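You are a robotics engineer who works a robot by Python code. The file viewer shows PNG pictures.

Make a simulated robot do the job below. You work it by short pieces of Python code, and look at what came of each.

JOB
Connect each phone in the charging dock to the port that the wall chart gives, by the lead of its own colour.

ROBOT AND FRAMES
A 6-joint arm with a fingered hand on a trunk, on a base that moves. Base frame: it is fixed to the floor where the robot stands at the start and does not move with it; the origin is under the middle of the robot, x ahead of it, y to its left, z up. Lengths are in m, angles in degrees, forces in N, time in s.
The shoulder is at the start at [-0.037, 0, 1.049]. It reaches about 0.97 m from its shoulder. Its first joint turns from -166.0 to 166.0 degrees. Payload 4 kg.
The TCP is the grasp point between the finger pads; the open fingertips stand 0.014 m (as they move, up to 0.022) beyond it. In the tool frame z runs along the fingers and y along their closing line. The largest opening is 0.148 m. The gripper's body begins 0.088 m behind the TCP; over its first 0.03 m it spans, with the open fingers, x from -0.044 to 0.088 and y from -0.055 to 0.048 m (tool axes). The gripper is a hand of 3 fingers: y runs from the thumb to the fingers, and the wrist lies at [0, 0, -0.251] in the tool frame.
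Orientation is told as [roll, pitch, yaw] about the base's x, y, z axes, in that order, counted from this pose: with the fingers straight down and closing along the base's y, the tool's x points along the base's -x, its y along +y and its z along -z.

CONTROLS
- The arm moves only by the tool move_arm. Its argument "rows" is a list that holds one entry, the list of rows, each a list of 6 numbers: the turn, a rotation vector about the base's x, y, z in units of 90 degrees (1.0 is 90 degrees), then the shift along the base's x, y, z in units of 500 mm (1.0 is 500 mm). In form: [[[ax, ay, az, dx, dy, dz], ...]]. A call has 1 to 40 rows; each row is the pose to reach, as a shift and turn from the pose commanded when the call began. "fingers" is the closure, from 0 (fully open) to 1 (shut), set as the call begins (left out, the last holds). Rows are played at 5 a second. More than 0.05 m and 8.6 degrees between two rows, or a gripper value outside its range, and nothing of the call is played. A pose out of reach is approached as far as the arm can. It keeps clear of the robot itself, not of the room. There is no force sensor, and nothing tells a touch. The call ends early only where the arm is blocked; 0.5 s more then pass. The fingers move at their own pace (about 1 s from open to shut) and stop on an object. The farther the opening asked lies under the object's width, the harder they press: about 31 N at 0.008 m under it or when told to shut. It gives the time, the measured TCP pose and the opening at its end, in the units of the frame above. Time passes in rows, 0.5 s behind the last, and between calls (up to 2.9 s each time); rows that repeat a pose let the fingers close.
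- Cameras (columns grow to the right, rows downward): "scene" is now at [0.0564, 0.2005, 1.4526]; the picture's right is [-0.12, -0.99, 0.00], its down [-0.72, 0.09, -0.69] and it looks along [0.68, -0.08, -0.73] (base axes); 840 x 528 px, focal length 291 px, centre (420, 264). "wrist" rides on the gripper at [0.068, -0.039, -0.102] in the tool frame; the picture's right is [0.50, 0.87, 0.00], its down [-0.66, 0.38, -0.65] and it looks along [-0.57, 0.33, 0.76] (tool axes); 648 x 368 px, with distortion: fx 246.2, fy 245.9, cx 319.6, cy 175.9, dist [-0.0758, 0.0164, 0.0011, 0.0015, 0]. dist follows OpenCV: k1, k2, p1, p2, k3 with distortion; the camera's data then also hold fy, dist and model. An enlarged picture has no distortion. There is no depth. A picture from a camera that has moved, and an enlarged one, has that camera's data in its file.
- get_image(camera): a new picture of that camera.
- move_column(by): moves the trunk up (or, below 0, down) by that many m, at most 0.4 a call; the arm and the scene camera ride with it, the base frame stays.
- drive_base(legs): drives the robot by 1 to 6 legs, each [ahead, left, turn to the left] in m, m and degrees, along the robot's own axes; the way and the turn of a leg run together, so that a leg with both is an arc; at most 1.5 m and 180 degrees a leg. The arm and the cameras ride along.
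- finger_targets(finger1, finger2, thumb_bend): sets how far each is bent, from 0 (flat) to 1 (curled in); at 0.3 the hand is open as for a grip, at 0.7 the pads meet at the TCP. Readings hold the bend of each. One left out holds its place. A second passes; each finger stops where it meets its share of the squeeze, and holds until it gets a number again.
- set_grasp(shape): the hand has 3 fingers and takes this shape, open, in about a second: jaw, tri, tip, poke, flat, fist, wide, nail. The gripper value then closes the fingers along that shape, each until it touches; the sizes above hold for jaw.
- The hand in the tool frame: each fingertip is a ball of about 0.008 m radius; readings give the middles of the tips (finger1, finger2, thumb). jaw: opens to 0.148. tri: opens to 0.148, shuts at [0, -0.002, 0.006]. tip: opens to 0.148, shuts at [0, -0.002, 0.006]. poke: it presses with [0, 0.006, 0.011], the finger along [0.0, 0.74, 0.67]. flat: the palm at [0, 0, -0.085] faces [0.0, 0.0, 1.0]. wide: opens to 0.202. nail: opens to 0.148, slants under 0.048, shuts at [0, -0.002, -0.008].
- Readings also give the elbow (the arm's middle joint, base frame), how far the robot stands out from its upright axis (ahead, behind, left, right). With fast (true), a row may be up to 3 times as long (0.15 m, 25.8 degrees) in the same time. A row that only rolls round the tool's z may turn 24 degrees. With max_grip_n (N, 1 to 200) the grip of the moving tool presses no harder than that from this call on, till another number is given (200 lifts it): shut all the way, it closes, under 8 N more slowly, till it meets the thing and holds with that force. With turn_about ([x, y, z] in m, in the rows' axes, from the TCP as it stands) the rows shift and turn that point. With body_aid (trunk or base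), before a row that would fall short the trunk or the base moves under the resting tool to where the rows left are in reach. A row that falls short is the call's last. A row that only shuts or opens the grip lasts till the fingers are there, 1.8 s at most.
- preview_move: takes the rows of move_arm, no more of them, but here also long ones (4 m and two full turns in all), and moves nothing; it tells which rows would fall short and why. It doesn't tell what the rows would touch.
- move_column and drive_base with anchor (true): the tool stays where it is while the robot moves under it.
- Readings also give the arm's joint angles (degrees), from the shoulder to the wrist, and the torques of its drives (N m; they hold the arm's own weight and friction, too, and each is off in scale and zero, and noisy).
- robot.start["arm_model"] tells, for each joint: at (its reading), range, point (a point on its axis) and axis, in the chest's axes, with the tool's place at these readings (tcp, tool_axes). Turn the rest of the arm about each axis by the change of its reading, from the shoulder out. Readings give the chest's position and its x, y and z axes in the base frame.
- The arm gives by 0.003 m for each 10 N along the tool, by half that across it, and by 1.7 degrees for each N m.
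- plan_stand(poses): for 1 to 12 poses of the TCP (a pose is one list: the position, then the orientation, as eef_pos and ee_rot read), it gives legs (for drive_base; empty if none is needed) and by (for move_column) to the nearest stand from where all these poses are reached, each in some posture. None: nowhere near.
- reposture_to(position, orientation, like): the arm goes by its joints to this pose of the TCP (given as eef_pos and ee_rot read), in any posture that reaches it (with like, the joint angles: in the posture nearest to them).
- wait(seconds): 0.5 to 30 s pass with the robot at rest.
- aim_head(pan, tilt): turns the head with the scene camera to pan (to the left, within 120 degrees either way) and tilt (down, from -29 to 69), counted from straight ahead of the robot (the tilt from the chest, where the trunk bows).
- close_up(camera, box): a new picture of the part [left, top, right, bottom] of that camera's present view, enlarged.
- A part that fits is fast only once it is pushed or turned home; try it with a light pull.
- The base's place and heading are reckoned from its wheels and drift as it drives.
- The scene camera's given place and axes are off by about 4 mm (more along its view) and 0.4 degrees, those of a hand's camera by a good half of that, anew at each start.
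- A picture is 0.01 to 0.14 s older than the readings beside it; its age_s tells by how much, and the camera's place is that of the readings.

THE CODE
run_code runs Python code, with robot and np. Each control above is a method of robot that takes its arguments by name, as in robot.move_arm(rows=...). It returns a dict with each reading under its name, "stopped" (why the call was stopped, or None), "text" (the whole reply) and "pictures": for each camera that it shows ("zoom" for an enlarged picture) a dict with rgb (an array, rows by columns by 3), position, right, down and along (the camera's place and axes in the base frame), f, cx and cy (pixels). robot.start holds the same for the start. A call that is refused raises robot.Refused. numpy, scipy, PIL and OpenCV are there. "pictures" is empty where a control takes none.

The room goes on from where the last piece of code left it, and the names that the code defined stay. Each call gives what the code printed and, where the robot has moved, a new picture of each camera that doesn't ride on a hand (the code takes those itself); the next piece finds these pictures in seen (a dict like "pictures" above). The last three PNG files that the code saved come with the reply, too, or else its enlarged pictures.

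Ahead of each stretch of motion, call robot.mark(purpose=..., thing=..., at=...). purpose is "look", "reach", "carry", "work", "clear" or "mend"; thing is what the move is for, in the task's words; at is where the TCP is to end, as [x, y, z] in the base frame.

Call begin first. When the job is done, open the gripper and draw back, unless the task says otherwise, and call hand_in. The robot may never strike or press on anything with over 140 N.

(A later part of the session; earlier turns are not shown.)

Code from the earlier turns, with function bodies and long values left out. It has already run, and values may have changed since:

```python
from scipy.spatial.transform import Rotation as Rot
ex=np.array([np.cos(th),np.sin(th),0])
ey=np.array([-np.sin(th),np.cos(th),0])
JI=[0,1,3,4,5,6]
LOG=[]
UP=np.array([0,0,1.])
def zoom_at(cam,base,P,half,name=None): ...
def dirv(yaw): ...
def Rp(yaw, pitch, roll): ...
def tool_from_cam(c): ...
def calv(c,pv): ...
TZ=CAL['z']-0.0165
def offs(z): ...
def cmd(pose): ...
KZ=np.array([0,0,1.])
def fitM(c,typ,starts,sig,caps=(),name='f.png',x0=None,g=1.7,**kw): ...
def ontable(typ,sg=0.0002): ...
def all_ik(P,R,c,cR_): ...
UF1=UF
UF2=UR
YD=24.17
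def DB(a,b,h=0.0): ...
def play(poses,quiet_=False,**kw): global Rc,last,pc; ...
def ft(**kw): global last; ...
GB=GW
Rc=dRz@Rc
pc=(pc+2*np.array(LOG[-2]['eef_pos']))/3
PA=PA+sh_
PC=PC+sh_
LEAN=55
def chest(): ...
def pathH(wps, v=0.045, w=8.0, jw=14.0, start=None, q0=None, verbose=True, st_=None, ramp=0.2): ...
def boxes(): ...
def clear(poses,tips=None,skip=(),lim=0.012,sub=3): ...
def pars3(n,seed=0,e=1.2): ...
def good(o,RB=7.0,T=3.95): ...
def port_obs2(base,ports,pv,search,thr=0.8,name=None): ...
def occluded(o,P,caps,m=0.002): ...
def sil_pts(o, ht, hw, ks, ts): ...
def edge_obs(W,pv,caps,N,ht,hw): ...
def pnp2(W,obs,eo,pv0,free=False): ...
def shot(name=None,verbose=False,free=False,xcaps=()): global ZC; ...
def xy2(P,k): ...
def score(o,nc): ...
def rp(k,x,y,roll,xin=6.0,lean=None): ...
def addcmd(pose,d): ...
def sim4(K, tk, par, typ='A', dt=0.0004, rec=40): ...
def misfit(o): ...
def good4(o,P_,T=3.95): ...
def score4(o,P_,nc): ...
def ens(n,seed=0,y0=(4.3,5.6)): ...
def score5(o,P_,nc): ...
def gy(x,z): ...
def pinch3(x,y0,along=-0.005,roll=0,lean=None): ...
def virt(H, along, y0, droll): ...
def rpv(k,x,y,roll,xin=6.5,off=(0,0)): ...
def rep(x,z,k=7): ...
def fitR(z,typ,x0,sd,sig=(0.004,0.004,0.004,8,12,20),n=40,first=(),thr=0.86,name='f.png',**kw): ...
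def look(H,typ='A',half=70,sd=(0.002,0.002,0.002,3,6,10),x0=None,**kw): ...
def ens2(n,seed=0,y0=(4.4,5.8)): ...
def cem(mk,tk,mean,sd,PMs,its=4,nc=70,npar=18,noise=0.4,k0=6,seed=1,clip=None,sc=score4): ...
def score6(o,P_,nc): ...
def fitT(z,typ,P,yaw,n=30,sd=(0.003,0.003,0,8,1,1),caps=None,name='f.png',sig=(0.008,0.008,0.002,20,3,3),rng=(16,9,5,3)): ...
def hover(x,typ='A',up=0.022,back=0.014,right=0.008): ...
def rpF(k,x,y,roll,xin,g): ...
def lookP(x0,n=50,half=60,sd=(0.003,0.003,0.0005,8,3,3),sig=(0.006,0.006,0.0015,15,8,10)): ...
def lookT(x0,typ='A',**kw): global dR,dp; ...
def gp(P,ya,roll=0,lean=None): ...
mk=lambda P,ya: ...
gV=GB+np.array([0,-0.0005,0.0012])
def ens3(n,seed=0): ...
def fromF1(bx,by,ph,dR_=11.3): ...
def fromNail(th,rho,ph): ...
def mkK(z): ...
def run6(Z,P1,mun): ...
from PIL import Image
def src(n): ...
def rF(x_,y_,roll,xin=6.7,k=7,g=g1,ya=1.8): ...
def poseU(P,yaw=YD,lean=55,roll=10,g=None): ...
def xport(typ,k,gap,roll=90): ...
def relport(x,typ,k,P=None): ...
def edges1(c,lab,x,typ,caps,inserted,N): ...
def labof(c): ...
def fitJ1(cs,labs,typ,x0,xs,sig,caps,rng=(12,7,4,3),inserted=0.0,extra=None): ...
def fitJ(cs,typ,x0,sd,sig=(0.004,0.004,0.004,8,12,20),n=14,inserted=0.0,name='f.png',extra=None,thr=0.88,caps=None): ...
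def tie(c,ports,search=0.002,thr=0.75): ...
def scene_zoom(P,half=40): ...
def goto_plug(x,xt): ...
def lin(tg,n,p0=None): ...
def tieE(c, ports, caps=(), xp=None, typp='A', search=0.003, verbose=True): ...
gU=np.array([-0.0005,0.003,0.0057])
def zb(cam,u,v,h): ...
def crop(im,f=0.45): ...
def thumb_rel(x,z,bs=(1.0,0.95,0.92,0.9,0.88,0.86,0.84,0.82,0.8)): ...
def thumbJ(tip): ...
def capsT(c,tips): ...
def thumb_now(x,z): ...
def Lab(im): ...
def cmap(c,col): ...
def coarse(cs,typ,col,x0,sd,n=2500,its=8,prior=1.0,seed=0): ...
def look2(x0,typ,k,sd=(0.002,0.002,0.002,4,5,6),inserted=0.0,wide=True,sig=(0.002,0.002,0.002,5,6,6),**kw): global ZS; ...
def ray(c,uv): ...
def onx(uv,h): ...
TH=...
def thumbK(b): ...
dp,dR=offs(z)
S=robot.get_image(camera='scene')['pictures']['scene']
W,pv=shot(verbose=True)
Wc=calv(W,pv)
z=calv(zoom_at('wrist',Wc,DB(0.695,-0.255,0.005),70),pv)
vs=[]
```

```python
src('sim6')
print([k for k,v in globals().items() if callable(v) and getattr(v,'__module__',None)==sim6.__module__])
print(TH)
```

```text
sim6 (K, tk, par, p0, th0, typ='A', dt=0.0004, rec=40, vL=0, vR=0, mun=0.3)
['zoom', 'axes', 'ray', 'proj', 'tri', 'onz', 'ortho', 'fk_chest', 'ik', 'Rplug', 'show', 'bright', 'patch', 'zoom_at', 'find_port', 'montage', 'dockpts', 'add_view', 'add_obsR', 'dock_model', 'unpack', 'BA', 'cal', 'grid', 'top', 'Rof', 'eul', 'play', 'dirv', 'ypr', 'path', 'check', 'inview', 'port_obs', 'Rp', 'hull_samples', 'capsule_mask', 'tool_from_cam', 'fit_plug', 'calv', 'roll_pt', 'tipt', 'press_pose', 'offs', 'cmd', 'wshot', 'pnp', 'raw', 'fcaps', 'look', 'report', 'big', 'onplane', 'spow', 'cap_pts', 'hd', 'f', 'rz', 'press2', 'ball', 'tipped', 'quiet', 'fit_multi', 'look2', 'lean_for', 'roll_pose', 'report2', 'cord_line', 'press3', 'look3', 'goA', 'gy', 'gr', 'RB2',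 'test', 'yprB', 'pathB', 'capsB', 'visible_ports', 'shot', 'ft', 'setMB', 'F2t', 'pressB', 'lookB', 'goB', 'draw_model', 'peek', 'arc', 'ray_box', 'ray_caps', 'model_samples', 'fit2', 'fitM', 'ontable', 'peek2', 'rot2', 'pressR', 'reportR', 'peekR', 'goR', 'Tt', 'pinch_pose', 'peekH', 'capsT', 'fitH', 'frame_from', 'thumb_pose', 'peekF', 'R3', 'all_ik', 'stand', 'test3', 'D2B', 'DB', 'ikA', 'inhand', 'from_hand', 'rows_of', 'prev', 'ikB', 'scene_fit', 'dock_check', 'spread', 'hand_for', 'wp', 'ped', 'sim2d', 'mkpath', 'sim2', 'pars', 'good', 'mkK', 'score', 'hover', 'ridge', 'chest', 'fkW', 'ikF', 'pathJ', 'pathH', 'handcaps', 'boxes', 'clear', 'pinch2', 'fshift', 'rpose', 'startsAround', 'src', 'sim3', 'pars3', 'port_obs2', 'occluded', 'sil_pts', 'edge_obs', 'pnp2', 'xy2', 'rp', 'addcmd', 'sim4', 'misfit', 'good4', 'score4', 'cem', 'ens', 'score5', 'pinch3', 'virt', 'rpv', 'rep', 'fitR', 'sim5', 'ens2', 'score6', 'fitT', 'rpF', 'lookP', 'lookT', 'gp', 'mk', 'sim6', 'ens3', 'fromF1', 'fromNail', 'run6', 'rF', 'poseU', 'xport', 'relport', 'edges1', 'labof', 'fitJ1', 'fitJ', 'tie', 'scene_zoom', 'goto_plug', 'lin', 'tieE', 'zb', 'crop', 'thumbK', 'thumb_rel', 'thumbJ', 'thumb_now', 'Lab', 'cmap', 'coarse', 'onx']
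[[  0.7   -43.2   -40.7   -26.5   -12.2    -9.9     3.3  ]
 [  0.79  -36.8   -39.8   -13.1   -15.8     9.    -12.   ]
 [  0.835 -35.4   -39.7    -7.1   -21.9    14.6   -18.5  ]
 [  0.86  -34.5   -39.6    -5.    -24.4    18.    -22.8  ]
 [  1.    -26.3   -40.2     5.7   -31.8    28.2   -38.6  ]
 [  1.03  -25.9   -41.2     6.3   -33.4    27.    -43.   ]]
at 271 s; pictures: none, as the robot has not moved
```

```python
print(len(LOG))
for r in LOG[-62:]:
    t=np.array(r['fingertips'])*1e3
    print(r['t'],np.round([np.array(r['eef_pos'])@ex*1e3,np.array(r['eef_pos'])@ey*1e3,(r['eef_pos'][2]-TZ)*1e3],1),r.get('bend'),'d',round(np.linalg.norm(t[0]-t[1]),1),np.round(t[:2].ravel(),1).tolist(),np.array(r['joint torques'])[JI].tolist())
```

```text
199
182.0 [ 730.1 -119.   141.9] [0.64, 0.66, 1.0] d 25.8 [14.9, 9.5, 9.2, -10.8, 8.0, 8.3] [1.97, -15.21, -7.34, -0.31, -0.91, 0.03]
185.1 [ 679.9 -127.7   40.1] [0.64, 0.69, 1.0] d 18.8 [14.9, 9.5, 9.2, -3.8, 10.3, 7.7] [1.06, -15.44, -5.8, -0.39, -0.36, 0.04]
186.4 [ 679.9 -127.9   40.2] [0.6, 0.66, 1.0] d 33.7 [20.7, 11.9, 9.4, -12.6, 6.9, 8.5] [0.42, -15.35, -5.84, -0.47, -0.42, 0.1]
187.7 [ 679.9 -127.9   40.2] [0.6, 0.62, 1.0] d 40.7 [21.7, 12.9, 8.2, -19.0, 11.0, 8.1] [0.59, -15.3, -5.97, -0.47, -0.42, 0.07]
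188.8 [ 679.9 -127.9   40.2] [0.64, 0.64, 0.99] d 32.9 [16.2, 10.1, 6.6, -16.7, 9.8, 6.2] [0.71, -15.36, -6.07, -0.49, -0.46, 0.07]
190.2 [ 695.5 -133.5   21. ] [0.64, 0.64, 0.99] d 32.9 [16.2, 10.1, 6.6, -16.7, 9.8, 6.2] [0.69, -16.75, -5.56, -0.5, -0.42, 0.1]
191.5 [ 695.2 -133.3   21.3] [0.65, 0.65, 1.0] d 29.7 [15.4, 8.2, 8.7, -14.2, 7.5, 6.9] [0.71, -17.03, -6.18, -0.5, -0.53, 0.06]
194.6 [ 729.1 -124.7  136.2] [0.68, 0.68, 1.0] d 23.1 [12.2, 2.0, 4.4, -10.6, 5.8, 5.0] [1.62, -8.91, -4.14, 0.16, 0.17, 0.17]
195.9 [ 730.4 -119.3  132.2] [0.67, 0.68, 1.0] d 26.5 [15.0, 1.0, 5.0, -10.8, 7.2, 5.3] [0.9, -11.9, -5.58, -0.13, -0.27, 0.07]
196.8 [ 731.2 -119.6  131.3] [0.67, 0.67, 1.0] d 25.9 [15.0, 1.0, 5.0, -10.0, 7.9, 5.7] [0.45, -12.36, -5.76, -0.09, -0.12, 0.1]
198.7 [ 692.5 -119.6  138.6] [0.68, 0.69, 1.0] d 19.6 [11.3, 3.4, 5.6, -7.7, 7.9, 3.9] [0.96, -10.91, -7.68, -0.11, -0.43, 0.06]
200.0 [ 692.8 -119.6  138.4] [0.65, 0.65, 1.0] d 32.1 [16.1, 8.5, 4.8, -16.0, 9.2, 4.3] [1.1, -11.5, -7.29, -0.23, -0.44, 0.12]
202.1 [ 681.6 -164.2   39.3] [0.6, 0.6, 1.0] d 45.5 [23.0, 13.6, 5.7, -22.5, 12.8, 6.1] [1.4, -14.72, -6.23, -0.36, -0.44, 0.07]
203.4 [ 681.7 -164.4   39.4] [0.64, 0.64, 1.0] d 33.2 [16.4, 9.7, 5.7, -16.8, 10.1, 6.1] [0.83, -15.09, -5.86, -0.31, -0.47, 0.06]
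205.3 [ 692.3 -174.3   21.7] [0.64, 0.64, 1.0] d 33.2 [16.4, 9.7, 5.7, -16.8, 10.1, 6.1] [1.06, -15.98, -6.07, -0.21, -0.54, 0.03]
206.8 [ 690.  -175.8   20.7] [0.64, 0.64, 1.0] d 34.1 [17.0, 8.5, 5.9, -17.1, 8.5, 6.0] [0.82, -16.91, -5.54, -0.48, -0.22, 0.11]
207.5 [ 691.6 -175.2   20.4] [0.65, 0.65, 1.0] d 31.2 [15.5, 9.2, 6.5, -15.7, 9.2, 5.8] [0.89, -14.42, -4.01, 0.1, -0.02, 0.18]
208.8 [ 690.7 -174.3   20.3] [0.65, 0.65, 1.0] d 28.5 [14.0, 7.1, 6.9, -14.5, 7.9, 6.8] [0.96, -15.73, -4.41, -0.01, -0.11, 0.08]
211.4 [ 730.  -128.2  150.1] [0.65, 0.65, 1.0] d 24.0 [11.3, 10.7, 8.1, -12.6, 9.3, 7.3] [0.67, -13.3, -7.29, -0.06, -0.49, 0.1]
212.4 [ 729.7 -125.1  147.6] [0.65, 0.65, 1.0] d 23.5 [11.3, 10.7, 8.1, -12.2, 10.1, 6.8] [0.19, -11.14, -6.05, 0.21, 0.04, 0.12]
213.2 [ 730.6 -119.2  144.7] [0.64, 0.65, 1.0] d 25.3 [13.1, 11.3, 7.7, -12.2, 10.1, 6.8] [-0.12, -11.17, -6.0, -0.07, 0.01, 0.17]
214.1 [ 730.7 -119.1  144.3] [0.64, 0.63, 1.0] d 29.7 [13.0, 9.7, 8.3, -16.4, 13.6, 7.0] [0.94, -12.81, -7.14, -0.17, -0.29, 0.14]
215.0 [ 729.5 -114.9  140.2] [0.64, 0.63, 1.0] d 30.9 [13.8, 9.8, 8.8, -16.8, 13.3, 6.8] [1.18, -12.72, -6.85, -0.41, -0.37, 0.16]
216.1 [ 728.7 -112.   132.2] [0.64, 0.63, 1.0] d 31.0 [14.0, 11.3, 9.5, -16.8, 13.3, 6.8] [1.21, -13.8, -6.42, -0.46, -0.52, 0.16]
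216.8 [ 729.7 -110.8  131.1] [0.64, 0.62, 1.0] d 29.7 [14.0, 11.3, 9.5, -15.6, 13.1, 7.7] [1.08, -14.34, -6.12, -0.32, -0.71, 0.17]
218.8 [ 729.7 -111.1  131. ] [0.7, 0.64, 1.0] d 25.5 [8.0, 1.9, 6.0, -16.7, 7.6, 8.4] [0.74, -14.54, -5.61, -0.24, -0.51, 0.14]
219.8 [ 729.7 -111.2  130.7] [0.69, 0.67, 1.0] d 21.9 [10.6, 2.5, 5.7, -10.9, 6.4, 6.5] [0.45, -15.56, -6.06, -0.48, -0.67, 0.1]
225.0 [ 673.3 -261.7   26.4] [0.7, 0.67, 1.0] d 20.7 [9.2, 1.8, 4.9, -10.8, 6.0, 7.9] [2.92, -16.02, -5.68, 0.74, 0.57, 0.05]
226.3 [ 671.4 -260.    18.1] [0.71, 0.67, 1.0] d 21.3 [9.0, -2.1, 4.2, -10.9, 5.2, 6.3] [1.44, -13.9, -3.87, -0.11, 0.17, 0.12]
227.9 [ 682.9 -261.    26.9] [0.71, 0.67, 1.0] d 20.6 [7.6, -0.2, 4.4, -11.4, 6.9, 7.9] [3.26, -16.57, -6.01, 0.69, 0.55, 0.09]
228.8 [ 689.1 -263.6   30. ] [0.71, 0.67, 1.0] d 20.6 [7.6, -0.2, 4.4, -11.4, 6.9, 7.9] [3.07, -17.06, -5.51, 0.83, 0.59, 0.03]
231.4 [ 694.2 -264.1   28.9] [0.71, 0.67, 1.0] d 18.8 [7.6, -0.2, 4.4, -9.4, 7.7, 6.0] [2.3, -17.01, -6.78, 0.9, 0.49, 0.04]
232.4 [ 697.4 -264.1   27.3] [0.71, 0.67, 1.0] d 17.5 [7.6, -0.2, 4.4, -8.5, 6.0, 7.2] [2.03, -17.16, -7.42, 0.89, 0.53, 0.13]
234.2 [ 685.7 -262.8   19.9] [0.71, 0.67, 1.0] d 18.6 [7.6, -0.2, 4.4, -9.2, 7.6, 6.5] [2.61, -17.49, -5.59, 0.8, 0.48, 0.07]
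234.9 [ 685.9 -261.7   20.6] [0.71, 0.67, 1.0] d 18.6 [7.6, -0.2, 4.4, -9.2, 7.6, 6.5] [2.56, -16.71, -5.82, 0.67, 0.41, 0.06]
236.1 [ 685.6 -261.7   20.7] [0.67, 0.67, 1.0] d 28.1 [15.2, 4.7, 4.3, -12.8, 6.3, 5.7] [2.56, -16.65, -6.13, 0.63, 0.44, 0.1]
237.2 [ 680.4 -259.4   21.7] [0.67, 0.67, 1.0] d 28.1 [15.2, 4.7, 4.3, -12.8, 6.3, 5.7] [2.27, -16.22, -5.8, 0.6, 0.4, 0.1]
239.1 [ 676.4 -258.1   19. ] [0.67, 0.67, 1.0] d 26.8 [13.9, 4.1, 4.0, -12.8, 6.3, 5.7] [1.74, -15.43, -6.26, 0.05, 0.35, 0.13]
240.1 [ 676.2 -258.3   19.4] [0.68, 0.68, 1.0] d 17.7 [8.8, 4.1, 7.7, -8.8, 2.5, 7.1] [1.92, -14.76, -5.96, 0.12, 0.39, 0.11]
241.5 [ 689.  -260.7   28.8] [0.66, 0.68, 1.0] d 17.9 [8.6, 8.3, 8.9, -9.0, 5.1, 7.5] [2.68, -16.22, -6.99, 0.64, 0.25, 0.03]
242.6 [ 692.1 -257.3   31.1] [0.66, 0.68, 1.0] d 18.3 [8.9, 8.8, 8.5, -9.0, 5.1, 7.5] [2.27, -16.46, -6.11, 0.57, 0.28, 0.05]
243.6 [ 698.  -256.5   32.4] [0.66, 0.68, 1.0] d 19.1 [8.0, 12.1, 9.3, -8.8, 3.4, 7.0] [1.05, -16.13, -8.5, 0.76, 0.5, 0.11]
244.6 [ 701.9 -255.5   32.3] [0.67, 0.69, 1.0] d 18.3 [5.9, 13.7, 8.0, -9.0, 3.2, 6.8] [0.51, -15.37, -8.91, 0.8, 0.64, 0.18]
245.6 [ 707.5 -259.7   32.4] [0.69, 0.69, 1.0] d 18.9 [1.5, 16.1, 6.5, -10.2, 1.3, 6.0] [1.52, -14.24, -10.26, 1.06, 0.66, 0.21]
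247.2 [ 685.1 -255.4   28.7] [0.69, 0.7, 1.0] d 20.7 [2.6, 17.0, 5.7, -9.2, 0.0, 5.6] [2.17, -15.28, -6.93, 0.37, 0.36, 0.13]
248.3 [ 681.5 -257.    28.1] [0.69, 0.7, 1.0] d 19.7 [2.6, 17.0, 5.7, -8.8, 1.0, 5.1] [1.9, -15.15, -6.55, 0.4, 0.41, 0.09]
249.6 [ 681.3 -257.4   28.2] [0.69, 0.68, 1.0] d 22.1 [9.0, 6.2, 5.4, -12.8, 2.9, 4.6] [2.39, -15.48, -6.39, 0.42, 0.36, 0.13]
250.9 [ 674.3 -257.4   17. ] [0.68, 0.69, 1.0] d 23.5 [10.7, 5.4, 6.0, -12.6, 2.8, 4.9] [2.41, -13.64, -4.02, -0.06, 0.15, 0.14]
252.3 [ 674.  -257.6   16.8] [0.68, 0.69, 0.87] d 23.5 [10.7, 5.4, 6.0, -12.6, 2.8, 4.9] [2.11, -14.16, -4.79, -0.02, 0.17, 0.08]
253.4 [ 673.4 -256.8   18.8] [0.68, 0.69, 0.81] d 23.3 [10.6, 4.9, 6.4, -12.6, 2.8, 4.9] [2.2, -13.81, -5.78, 0.44, 0.43, 0.04]
254.3 [ 673.4 -256.7   19.1] [0.67, 0.69, 0.84] d 21.6 [10.1, 6.0, 7.0, -11.1, 2.5, 4.8] [2.36, -13.86, -5.36, 0.45, 0.33, 0.04]
255.4 [ 678.9 -259.9   24.6] [0.7, 0.67, 0.87] d 21.1 [9.0, 0.1, 4.8, -6.8, 13.8, 7.3] [2.76, -15.44, -6.51, 0.61, 0.47, 0.05]
258.4 [ 678.3 -260.5   26. ] [0.71, 0.66, 0.84] d 21.3 [8.1, 1.3, 3.6, -7.3, 15.3, 8.1] [2.55, -15.62, -5.72, 0.38, 0.35, 0.14]
259.5 [ 678.3 -260.5   25.9] [0.67, 0.66, 0.86] d 22.0 [10.8, 8.1, 6.7, -11.2, 6.9, 6.2] [2.61, -15.72, -6.32, 0.58, 0.43, 0.1]
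260.4 [ 677.9 -258.7   20.6] [0.68, 0.69, 0.86] d 20.4 [10.4, 3.2, 6.0, -9.8, 6.2, 5.2] [2.44, -15.64, -5.53, 0.51, 0.25, 0.11]
261.4 [ 677.1 -259.2   21.5] [0.67, 0.68, 0.8] d 20.0 [9.7, 6.4, 8.9, -10.2, 5.3, 8.0] [2.19, -14.79, -5.36, 0.3, 0.29, 0.16]
262.9 [ 675.5 -258.4   20.9] [0.67, 0.68, 0.81] d 21.1 [10.9, 6.1, 7.6, -10.1, 3.7, 7.4] [2.49, -13.74, -4.36, 0.22, 0.39, 0.04]
264.8 [ 689.  -261.9   31.7] [0.69, 0.68, 0.81] d 21.4 [9.8, 2.1, 4.7, -11.5, 3.9, 6.1] [2.77, -17.34, -5.83, 0.77, 0.62, 0.07]
266.1 [ 692.5 -262.1   30.4] [0.7, 0.67, 0.82] d 21.6 [8.8, 3.6, 5.3, -12.8, 3.9, 5.3] [2.24, -17.93, -5.94, 0.76, 0.42, 0.06]
268.4 [ 697.8 -261.5   27.5] [0.69, 0.68, 0.8] d 24.5 [11.7, 2.5, 5.7, -12.6, 5.7, 5.9] [2.26, -16.66, -5.58, 0.6, 0.7, 0.01]
270.1 [ 685.5 -262.2   48. ] [0.69, 0.69, 0.84] d 18.7 [8.9, 4.4, 6.2, -9.7, 5.6, 4.3] [2.34, -15.21, -6.8, 0.41, 0.45, 0.15]
271.4 [ 685.7 -262.    48.1] [0.64, 0.64, 1.0] d 33.6 [16.1, 9.1, 6.5, -17.5, 8.9, 5.6] [2.61, -15.17, -6.59, 0.53, 0.42, 0.08]
at 271 s; pictures: none, as the robot has not moved
```

```python
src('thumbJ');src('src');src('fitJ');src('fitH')
UT=np.array([0,-1.,0])
def RG(yaw,lean,roll=0):
    d=dirv(yaw);l=np.radians(lean);z=d*np.sin(l)-UP*np.cos(l);x=d*np.cos(l)+UP*np.sin(l)
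    return Rot.from_rotvec(d*np.radians(roll)).as_matrix()@np.stack([x,np.cross(z,x),z],1)
def rb(b): return np.interp(b,[0.3,0.6,0.64,0.7],[0.082,0.0263,0.0192,0.008])
def tipsb(b1,b2,bt): return np.array([UF1*rb(b1)+KZ*0.0058,UF2*rb(b2)+KZ*0.0058,UT*rb(bt)+KZ*0.0058 if bt<=0.7 else thumbK(bt)[3]])
def fchain(u,F):
    r_=F@u;dF=F-(u*r_+KZ*0.0058);I=lambda a:np.interp(r_,[0.0,0.008,0.0188,0.043,0.082],a)
    return F,u*I([0.018,0.025,0.0348,0.0557,0.0765])+KZ*I([-0.010,-0.010,-0.0112,-0.0129,-0.0168])+dF*0.7,u*I([0.038,0.042,0.048,0.061,0.0646])+KZ*I([-0.0385,-0.039,-0.0413,-0.0465,-0.049])+dF*0.4,u*0.033-KZ*0.095
def handcaps(tips=None):
    tips=np.array(last['fingertips'] if tips is None else tips);C=[]
    for nm,u,F in(('F1',UF1,tips[0]),('F2',UF2,tips[1]),('T',UT,tips[2])):
        if nm=='T' and F[1]>-0.004: b,p,d_,t=thumbJ(F)
        else: t,d_,p,b=fchain(u,F)
        C+=[(nm+'tip',t,t,0.008),(nm+'d',t*0.6+d_*0.4,d_,0.0098),(nm+'m',d_,p,0.0115),(nm+'p',p,b,0.014)]
    A=np.array
    C+=[('body',A([0,0,-0.125]),A([0,0,-0.251]),0.052),('cam',A([0.072,-0.042,-0.108]),A([0.075,-0.043,-0.125]),0.024)]
    return C
def capsT(c,tips):
    tp,tR=tool_from_cam(c);caps=[];tips=np.array(tips)
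    for nm,u,F in(('F1',UF1,tips[0]),('F2',UF2,tips[1]),('T',UT,tips[2])):
        if nm=='T' and F[1]>-0.004:
            K=thumbJ(F);caps+=[(K[3],K[2],0.0112),(K[2],K[1],0.0125),(K[1],K[0],0.014)]
        else:
            t,d_,p,b=fchain(u,F);caps+=[(t+u*0.0008,d_,0.0104),(d_,p,0.012),(p,b,0.014)]
    caps+=[(np.array([0,0,-0.128]),np.array([0,0,-0.251]),0.050)]
    return [(tp+tR@a,tp+tR@b,r) for a,b,r in caps]
GG=np.array([0,-0.0075,0.0058])
def poseG(P,yaw,lean,roll=0,g=None):
    R=RG(yaw,lean,roll);return P-R@(GG if g is None else g),R
xo=np.r_[DB(0.6947,-0.254,0.0077),YD-37.1,0,90]
st_=chest()
for nm,ps in(('grasp',poseG(xo[:3]-dirv(xo[3])*0.0035+UP*0.004,xo[3]+2,35)),('ins10',poseG(PA[9]-ex*0.02+UP*0.004,YD,35)),('ins5',poseG(PA[4]-ex*0.02+UP*0.004,YD,35)),('ins1',poseG(PA[0]-ex*0.02+UP*0.004,YD,35)),('C10',poseG(PC[9]-ex*0.02,YD,15)),('C1',poseG(PC[0]-ex*0.02,YD,15))):
    print(nm,[np.round(q).astype(int).tolist() for q in all_ik(ps[0],ps[1],*st_)]);clear([ps],tipsb(0.7,0.7,0.6),sub=1)
print(dp,Rot.from_matrix(dR).as_rotvec(degrees=True))
```

```text
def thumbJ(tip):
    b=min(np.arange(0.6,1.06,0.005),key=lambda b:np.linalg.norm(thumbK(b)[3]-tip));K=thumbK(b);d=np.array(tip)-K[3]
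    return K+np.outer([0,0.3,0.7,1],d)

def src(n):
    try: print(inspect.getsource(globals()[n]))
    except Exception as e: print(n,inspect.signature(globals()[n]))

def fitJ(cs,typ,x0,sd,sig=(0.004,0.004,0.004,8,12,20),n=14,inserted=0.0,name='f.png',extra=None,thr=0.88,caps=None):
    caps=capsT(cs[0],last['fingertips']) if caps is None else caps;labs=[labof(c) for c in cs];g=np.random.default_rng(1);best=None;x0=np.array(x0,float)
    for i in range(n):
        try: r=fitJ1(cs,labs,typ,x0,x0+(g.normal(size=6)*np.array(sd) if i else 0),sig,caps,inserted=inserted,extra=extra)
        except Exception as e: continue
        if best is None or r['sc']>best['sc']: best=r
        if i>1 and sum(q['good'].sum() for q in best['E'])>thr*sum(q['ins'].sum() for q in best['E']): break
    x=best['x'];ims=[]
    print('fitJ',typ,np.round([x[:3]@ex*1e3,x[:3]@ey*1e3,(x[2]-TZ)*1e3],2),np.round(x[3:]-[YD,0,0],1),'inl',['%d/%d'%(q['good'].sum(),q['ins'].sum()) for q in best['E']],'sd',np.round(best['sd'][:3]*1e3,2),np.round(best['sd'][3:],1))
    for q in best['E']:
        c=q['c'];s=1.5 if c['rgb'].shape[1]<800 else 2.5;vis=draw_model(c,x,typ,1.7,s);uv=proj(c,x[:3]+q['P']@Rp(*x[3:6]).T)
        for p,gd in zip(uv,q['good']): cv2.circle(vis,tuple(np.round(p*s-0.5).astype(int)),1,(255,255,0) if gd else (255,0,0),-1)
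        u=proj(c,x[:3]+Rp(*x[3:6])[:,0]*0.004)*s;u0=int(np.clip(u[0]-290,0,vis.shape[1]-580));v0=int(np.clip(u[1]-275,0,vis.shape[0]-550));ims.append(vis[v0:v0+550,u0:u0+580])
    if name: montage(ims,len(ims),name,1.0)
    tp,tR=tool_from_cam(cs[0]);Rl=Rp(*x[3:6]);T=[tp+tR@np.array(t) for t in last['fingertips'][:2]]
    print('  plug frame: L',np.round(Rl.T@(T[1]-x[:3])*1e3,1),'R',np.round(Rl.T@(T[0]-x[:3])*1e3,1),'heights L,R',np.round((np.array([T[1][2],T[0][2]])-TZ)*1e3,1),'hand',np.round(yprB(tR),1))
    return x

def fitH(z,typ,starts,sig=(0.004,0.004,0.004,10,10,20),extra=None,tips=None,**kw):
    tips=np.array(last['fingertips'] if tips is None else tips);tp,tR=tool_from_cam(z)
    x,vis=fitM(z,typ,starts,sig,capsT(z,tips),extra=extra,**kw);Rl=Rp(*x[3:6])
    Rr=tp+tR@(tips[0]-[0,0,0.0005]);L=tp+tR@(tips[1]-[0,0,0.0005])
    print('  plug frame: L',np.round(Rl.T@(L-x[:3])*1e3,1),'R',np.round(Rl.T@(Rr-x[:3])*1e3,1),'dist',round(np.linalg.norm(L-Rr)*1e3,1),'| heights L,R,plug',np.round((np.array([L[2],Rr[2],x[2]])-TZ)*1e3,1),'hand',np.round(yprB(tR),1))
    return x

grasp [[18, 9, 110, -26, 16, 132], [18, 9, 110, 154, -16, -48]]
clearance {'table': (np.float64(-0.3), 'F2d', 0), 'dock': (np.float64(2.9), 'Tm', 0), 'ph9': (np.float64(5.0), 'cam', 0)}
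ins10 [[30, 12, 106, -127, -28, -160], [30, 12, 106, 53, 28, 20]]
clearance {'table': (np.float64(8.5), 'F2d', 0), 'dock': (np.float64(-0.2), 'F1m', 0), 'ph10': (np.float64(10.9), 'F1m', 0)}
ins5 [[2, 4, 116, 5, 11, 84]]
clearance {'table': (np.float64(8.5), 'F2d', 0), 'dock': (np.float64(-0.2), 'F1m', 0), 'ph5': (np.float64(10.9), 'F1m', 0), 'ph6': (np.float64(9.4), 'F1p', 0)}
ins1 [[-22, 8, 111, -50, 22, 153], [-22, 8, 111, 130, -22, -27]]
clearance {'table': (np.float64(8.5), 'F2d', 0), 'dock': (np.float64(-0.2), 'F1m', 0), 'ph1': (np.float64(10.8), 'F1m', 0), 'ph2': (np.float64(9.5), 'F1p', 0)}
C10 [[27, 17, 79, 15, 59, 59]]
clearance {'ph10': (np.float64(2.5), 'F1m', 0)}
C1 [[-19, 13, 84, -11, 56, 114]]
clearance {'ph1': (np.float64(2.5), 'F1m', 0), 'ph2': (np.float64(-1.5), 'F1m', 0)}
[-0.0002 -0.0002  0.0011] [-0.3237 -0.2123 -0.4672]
at 271 s; pictures: none, as the robot has not moved
```

```python
ya=YD-32
Pg=xo[:3]-dirv(xo[3])*0.0035;Pg[2]=TZ+0.0122
hv=cmd(poseG(Pg+UP*0.024-dirv(ya)*0.014,ya,35))
mid=(pc+Rc@GB)+UP*0.008-ex*0.012
ps=pathH([mid,hv]);r1=clear(ps,tipsb(0.6,0.6,0.6));r2=clear(ps)
if min([v[0] for v in list(r1.values())+list(r2.values())]+[1])>0.004:
    robot.mark(purpose='reach',thing='orange lead, dock plug',at=hv[0].tolist())
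    play(ps,fingers=0.82,max_grip_n=200)
    ft(finger1=0.70,finger2=0.70,thumb_bend=0.60)
    W,pv=shot(verbose=True);Image.fromarray(W['rgb']).resize((1296,736),Image.BICUBIC).save('w.png')
    z=calv(zoom_at('wrist',calv(W,pv),xo[:3],70),pv);x=fitR(z,'A',xo,(0.001,0.001,0.0005,2,1,1),sig=(0.003,0.003,0.0005,6,2,3))
```

```text
rows 12 way [[32, 7, 120, 108, 28, 57], [18, 5, 112, -18, 17, 122]] J2min 5 J3max 120
clearance {'dock': (np.float64(11.4), 'Ttip', 0), 'ph10': (np.float64(9.8), 'Td', 0)}
clearance all > 12 mm
t 274.4 tips [[17.2, 10.4, -7.7], [-19.6, 9.8, -7.9], [-1.0, -21.4, -8.2]] q [18, 5, 112, -18, 17, 122] tq [1.47, -15.46, -7.41, 0.09, -0.33, 0.15] err [ 1.2 -0.2  0.7]
t 275.6 bend [0.72, 0.72, 0.61] tips [[5.6, 1.6, 2.1], [-5.6, 1.1, 0.8], [-0.3, -17.6, -1.6]] 
pnp ['A7', 'A8', 'A9', 'C8', 'C9', 'C10'] edges 0 rms [0.02 0.  ] pv [-0.9 -0.6 -0.3] [ 0.08 -0.07  0.08] 
fit A [0.7379 0.0538 0.8068] [-12.8  -0.8  90.2] inl 149/161 sc 125 sd [0.09 0.1  0.39] [0.1 0.5 0.2] | others []
  plug frame: L [-24.2  30.    9.6] R [-14.3  35.6   9.3] dist 11.3 | heights L,R,plug [37.9 43.3  7.6] hand [ 81.9  -0.3 -35.4]
at 276 s; pictures: scene, w.png, f.png
```

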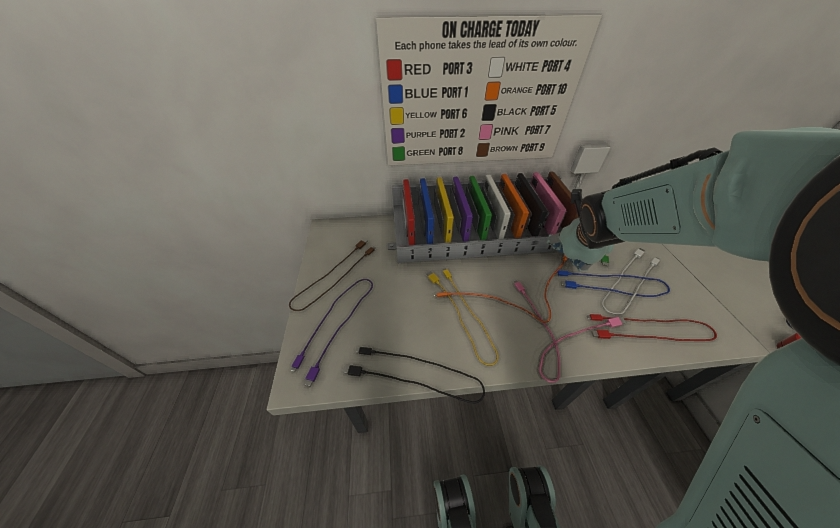

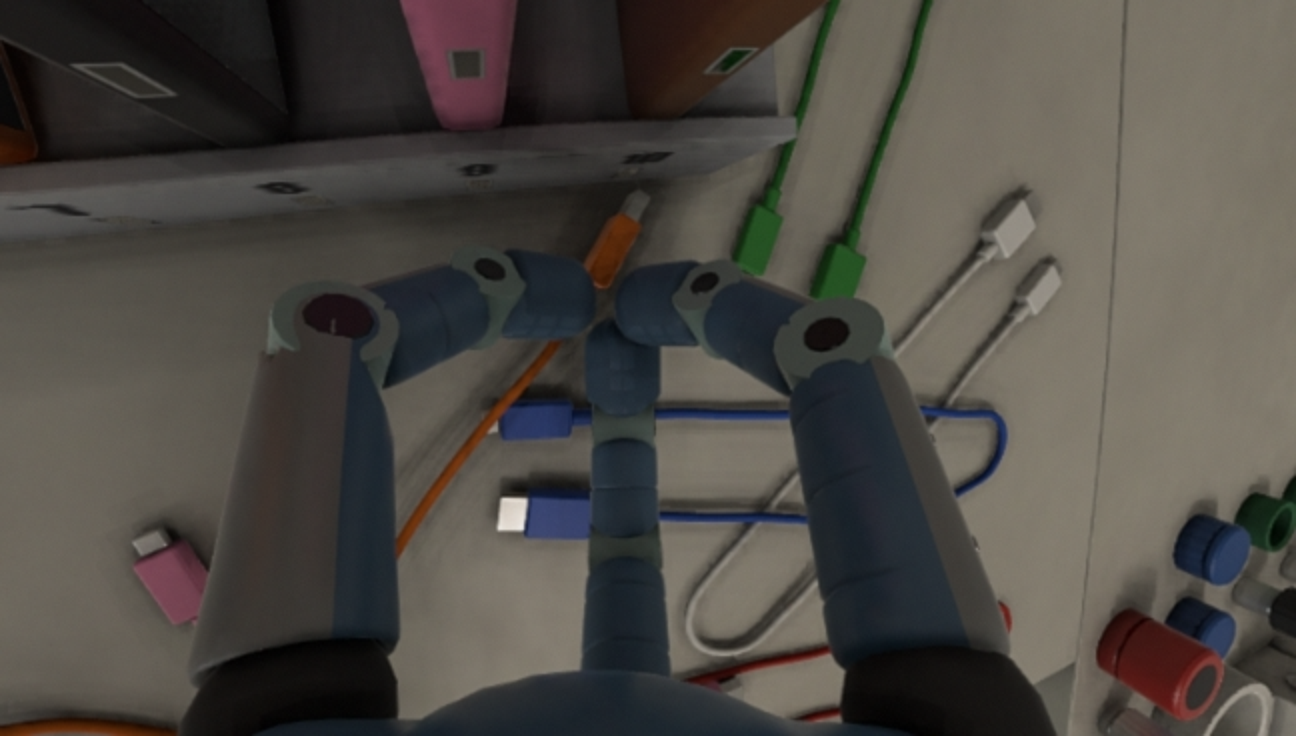

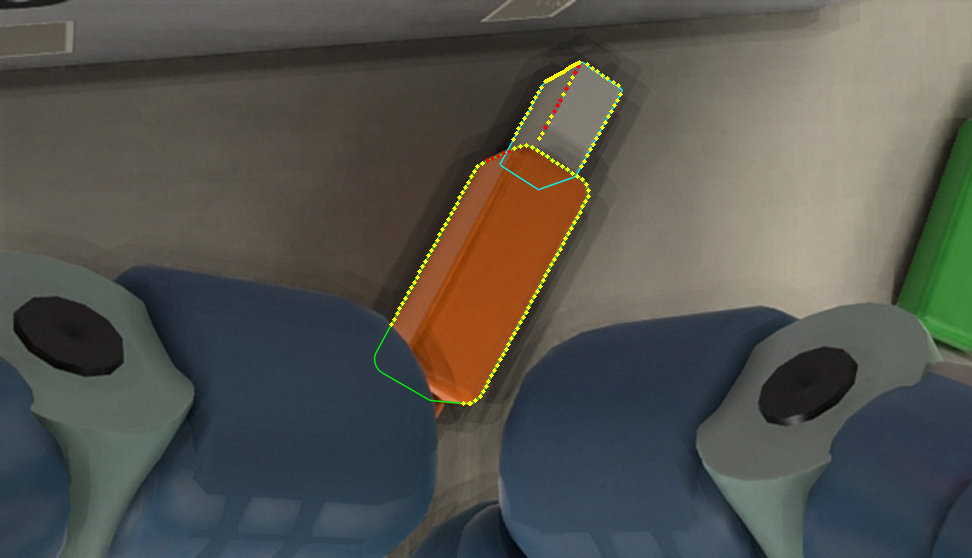

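```python
robot.mark(purpose='reach',thing='orange lead, dock plug',at=pc.tolist())
ft(finger1=0.68,finger2=0.68,thumb_bend=0.595)
W,pv=shot(verbose=True);Image.fromarray(W['rgb']).resize((1296,736),Image.BICUBIC).save('w.png')
z=calv(zoom_at('wrist',calv(W,pv),xo[:3],70),pv);x=fitR(z,'A',x,(0.001,0.001,0.0005,2,1,1),sig=(0.003,0.003,0.0005,6,2,3))
print(last['text'])
```

```text
t 276.5 bend [0.68, 0.68, 0.59] tips [[9.6, 6.1, 6.0], [-10.8, 5.5, 5.9], [0.3, -28.1, 5.6]] 
pnp ['A7', 'A8', 'A9', 'C8', 'C9', 'C10'] edges 0 rms [0.03 0.  ] pv [-1.  -0.6 -0.3] [ 0.09 -0.09  0.08] 
fit A [0.738  0.0537 0.8067] [-12.8  -0.6  90.3] inl 179/186 sc 153 sd [0.07 0.08 0.32] [0.1 0.4 0.2] | others []
  plug frame: L [-25.   23.1  14.1] R [-8.4 35.  13.3] dist 20.4 | heights L,R,plug [30.8 42.5  7.5] hand [ 81.9  -0.3 -35.4]
t: 276.5
eef_pos: [0.7172, 0.0481, 0.8418]
ee_rot: [0.3, 35.3, 171.9]
opening: 0.0204
shape: fingers
bend: [0.68, 0.68, 0.59]
fingertips: [[0.0096, 0.0061, 0.006], [-0.0108, 0.0055, 0.0059], [0.0003, -0.0281, 0.0056]]
joint angles: [18.5, 5.0, 0.0, 112.0, -18.3, 16.9, 122.2]
joint torques: [1.76, -15.7, -0.45, -7.35, 0.02, -0.38, 0.14]
elbow: [0.2843, 0.051, 1.2385]
trunk travel left (down, up): [-0.05, 0.267]
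robot x, y, heading: [0.1574, 0.0183, 24.6]
stands out: [0.561, 0.314, 0.344, 0.26]
chest position: [0.1092, -0.0053, 0.9013]
chest axes: [[0.8825, 0.4067, -0.2361], [-0.4185, 0.9082, 0.0], [0.2144, 0.0988, 0.9717]]
head pan, tilt: [-6.8, 46.6]
at 277 s; pictures: scene, w.png, f.png
```

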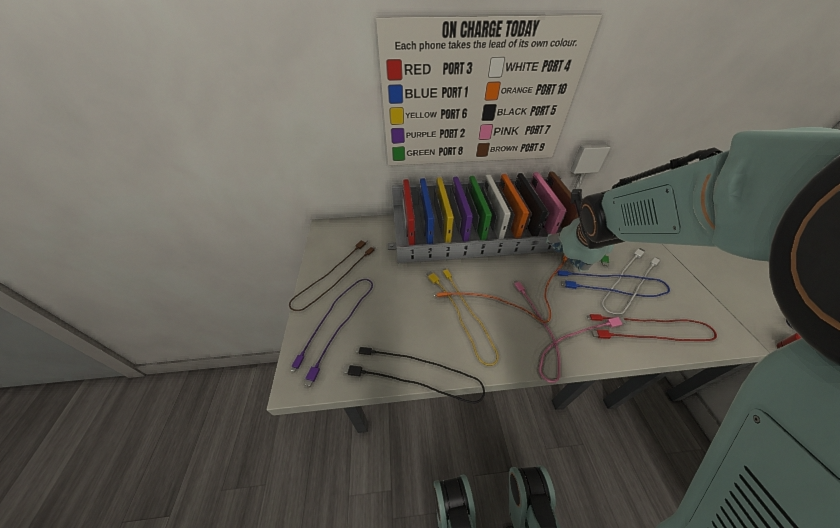

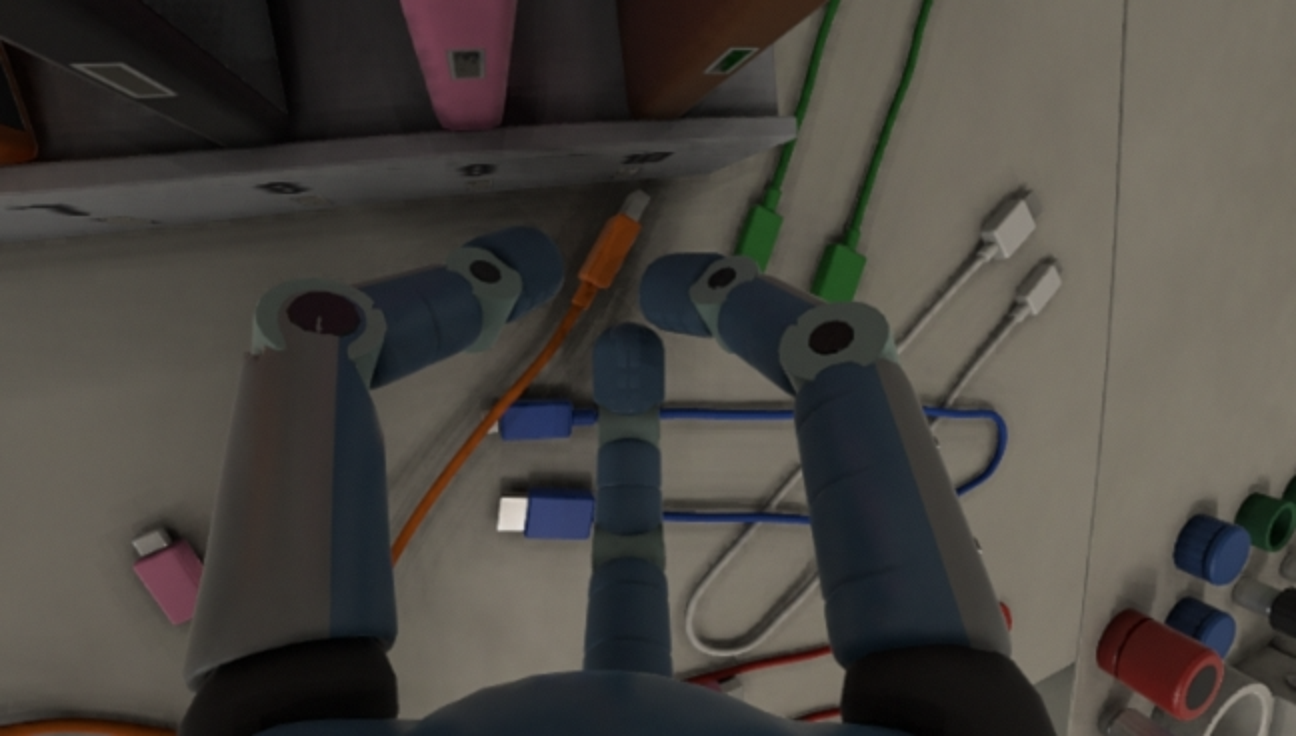

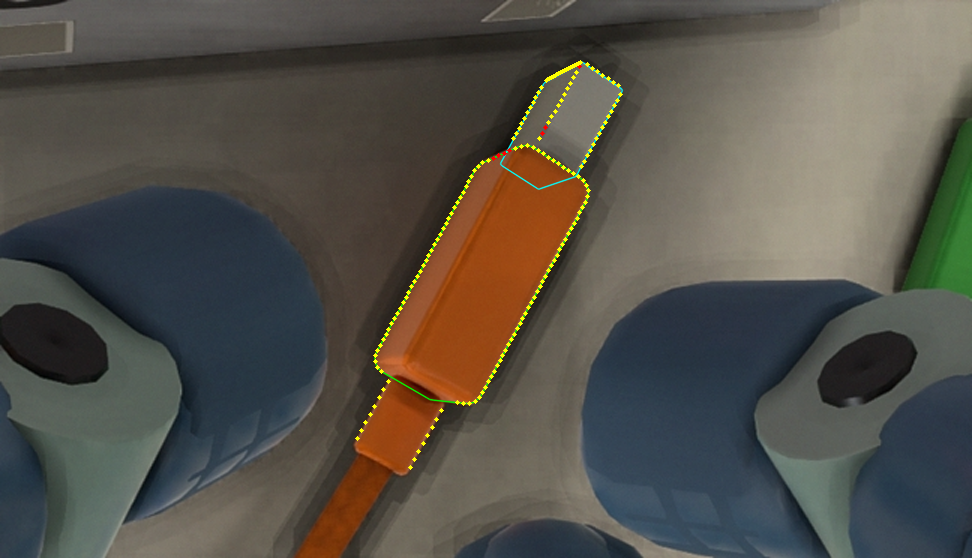

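```python
def tipsIn(x,z,tips=None):
    tp,tR=tool_from_cam(z);Rl=Rp(x[3],x[4],0);tips=np.array(last['fingertips'] if tips is None else tips)
    T=[tp+tR@t for t in tips];print('  tips (along,left,up) F1,F2,T',[np.round(Rl.T@(t-x[:3])*1e3,1).tolist() for t in T],'heights',np.round([(t[2]-TZ)*1e3 for t in T],1),'hand',np.round(yprG(tR)-[YD,0,0],1))
def yprG(R):
    l=-R[:,1];yaw=np.degrees(np.arctan2(-l[0],l[1]));roll=np.degrees(np.arcsin(l[2]));d=dirv(yaw);return np.array([yaw,np.degrees(np.arcsin(R[:,2]@d)),roll])
dp,dR=offs(z);xo=x.copy();ya=YD-34.5
ft(finger1=0.705,finger2=0.705)
Pg=xo[:3]-dirv(xo[3])*0.0035;Pg[2]=TZ+0.0118
g_=np.array([0,-0.0095,0.0058])
tg=cmd(poseG(Pg,ya,34,g=g_));via=cmd(poseG(Pg+UP*0.012-dirv(ya)*0.003,ya,34,g=np.array([0,-0.011,0.0058])))
ps=lin(via,2)+lin(tg,3,via);clear(ps)
robot.mark(purpose='reach',thing='orange lead, dock plug',at=tg[0].tolist())
play(ps)
W,pv=shot(verbose=True);Image.fromarray(W['rgb']).resize((1296,736),Image.BICUBIC).save('w.png')
z=calv(zoom_at('wrist',calv(W,pv),xo[:3],70),pv);x=fitR(z,'A',xo,(0.001,0.001,0.0005,2,1,1),sig=(0.003,0.003,0.0005,6,2,3));tipsIn(x,z)
```

```text
t 277.4 bend [0.7, 0.69, 0.59] tips [[7.3, 4.3, 5.7], [-7.7, 4.1, 5.7], [0.3, -28.1, 5.6]] 
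clearance {'dock': (np.float64(4.4), 'Tm', 4), 'table': (np.float64(0.2), 'F2tip', 4), 'ph9': (np.float64(5.9), 'cam', 4)}
t 278.7 tips [[7.8, 4.2, 6.0], [-6.5, 3.8, 4.8], [0.3, -28.1, 5.6]] q [19, 9, 110, -19, 16, 124] tq [1.24, -15.81, -6.02, -0.01, -0.35, 0.18] err [0.1 1.1 0.4]
pnp ['A8', 'A9', 'C9', 'C10'] edges 0 rms [0.02 0.  ] pv [-0.6 -1.   1. ] [ 0.03  0.   -0.03] 
fit A [0.7381 0.0537 0.8068] [-12.7  -0.3  90. ] inl 204/214 sc 170 sd [0.03 0.04 0.18] [0.1 0.3 0.1] | others []
  plug frame: L [-9.5  1.8 13.6] R [ 3.   8.9 13.4] dist 14.4 | heights L,R,plug [ 9.5 16.5  7.6] hand [ 79.7   0.3 -34. ]
  tips (along,left,up) F1,F2,T [[3.3, -13.4, 8.4], [-9.3, -13.6, 1.4], [-4.6, 18.6, 4.7]] heights [16.1  9.1 12.3] hand [-34.3  34.    0.2]
at 279 s; pictures: scene, w.png, f.png
```

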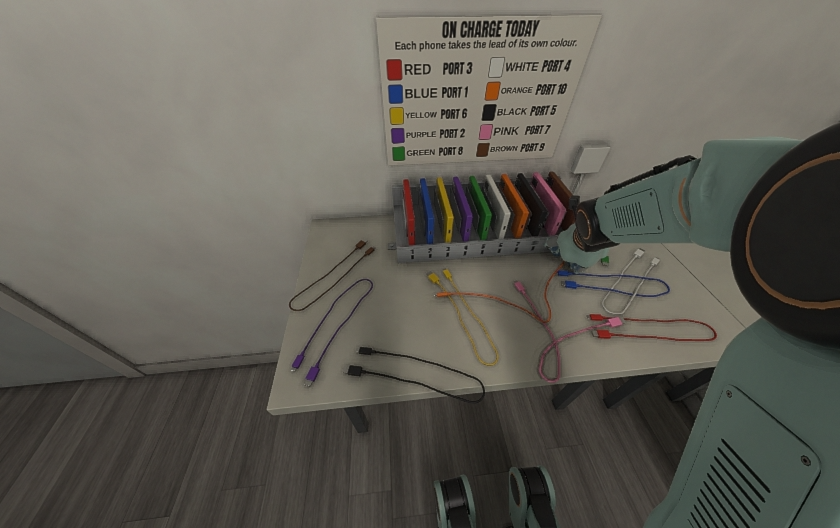

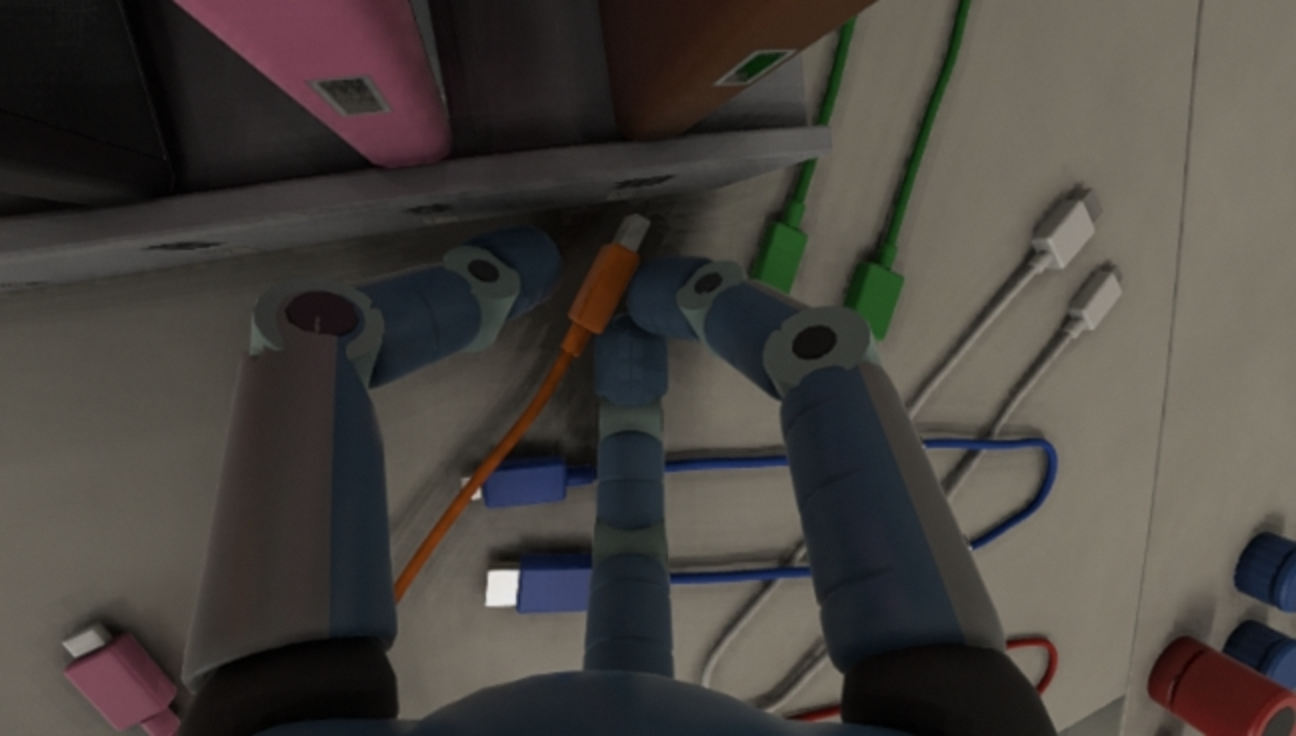

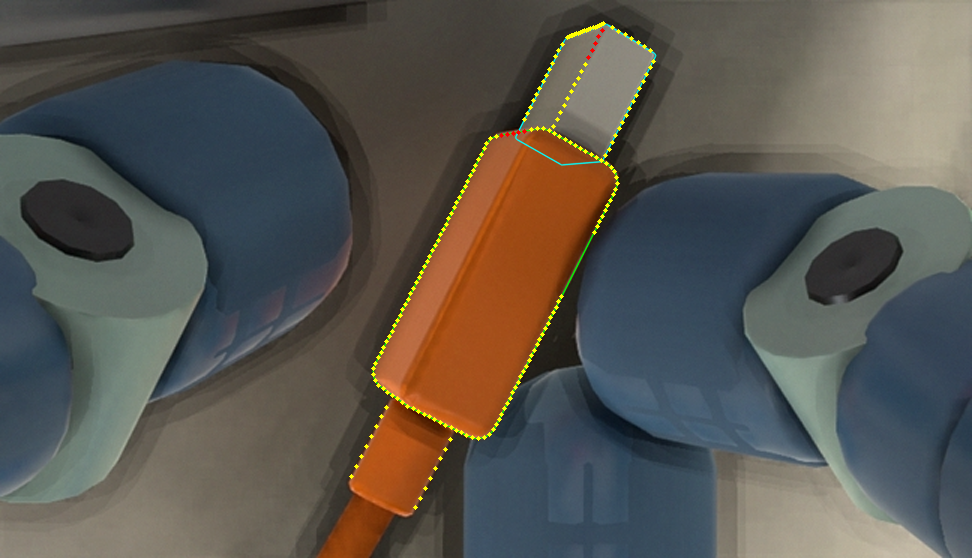

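```python
lf=np.cross(UP,dirv(ya))
robot.mark(purpose='reach',thing='orange lead, dock plug',at=(pc-UP*0.0017).tolist())
play(lin((pc-UP*0.0017+lf*0.0006,Rc),1))
ft(thumb_bend=0.69)
W,pv=shot(verbose=True);Image.fromarray(W['rgb']).resize((1296,736),Image.BICUBIC).save('w.png')
z=calv(zoom_at('wrist',calv(W,pv),xo[:3],70),pv);x=fitR(z,'A',x,(0.0015,0.0015,0.0005,4,3,5),sig=(0.003,0.003,0.001,6,6,10));tipsIn(x,z)
```

```text
t 279.3 tips [[7.8, 4.2, 6.0], [-4.8, 4.2, 6.4], [0.3, -28.1, 5.6]] q [19, 9, 110, -19, 16, 125] tq [1.32, -14.22, -5.78, 0.18, -0.19, 0.14] err [0.3 0.8 1.7]
t 280.6 bend [0.68, 0.69, 0.69] tips [[7.3, 7.1, 6.8], [-5.6, 7.1, 6.5], [0.4, -10.2, 6.8]] 
pnp ['A8', 'A9', 'C9', 'C10'] edges 0 rms [0.02 0.  ] pv [-1.2 -0.3  1. ] [ 0.08 -0.02 -0.04] 
fit A [0.7373 0.0524 0.8058] [-9.5  8.2 83. ] inl 47/108 sc -20 sd [0.08 0.15 0.52] [0.3 0.9 0.5] | others []
  plug frame: L [-8.1  2.4 14.7] R [ 3.6  7.7 15.5] dist 12.9 | heights L,R,plug [ 9.6 16.5  6.6] hand [ 79.7   0.3 -34.1]
  tips (along,left,up) F1,F2,T [[3.8, -14.4, 9.1], [-7.9, -14.3, 3.7], [-2.2, 2.9, 6.1]] heights [16.1  9.2 12.3] hand [-34.3  34.1   0.2]
at 281 s; pictures: scene, w.png, f.png
```

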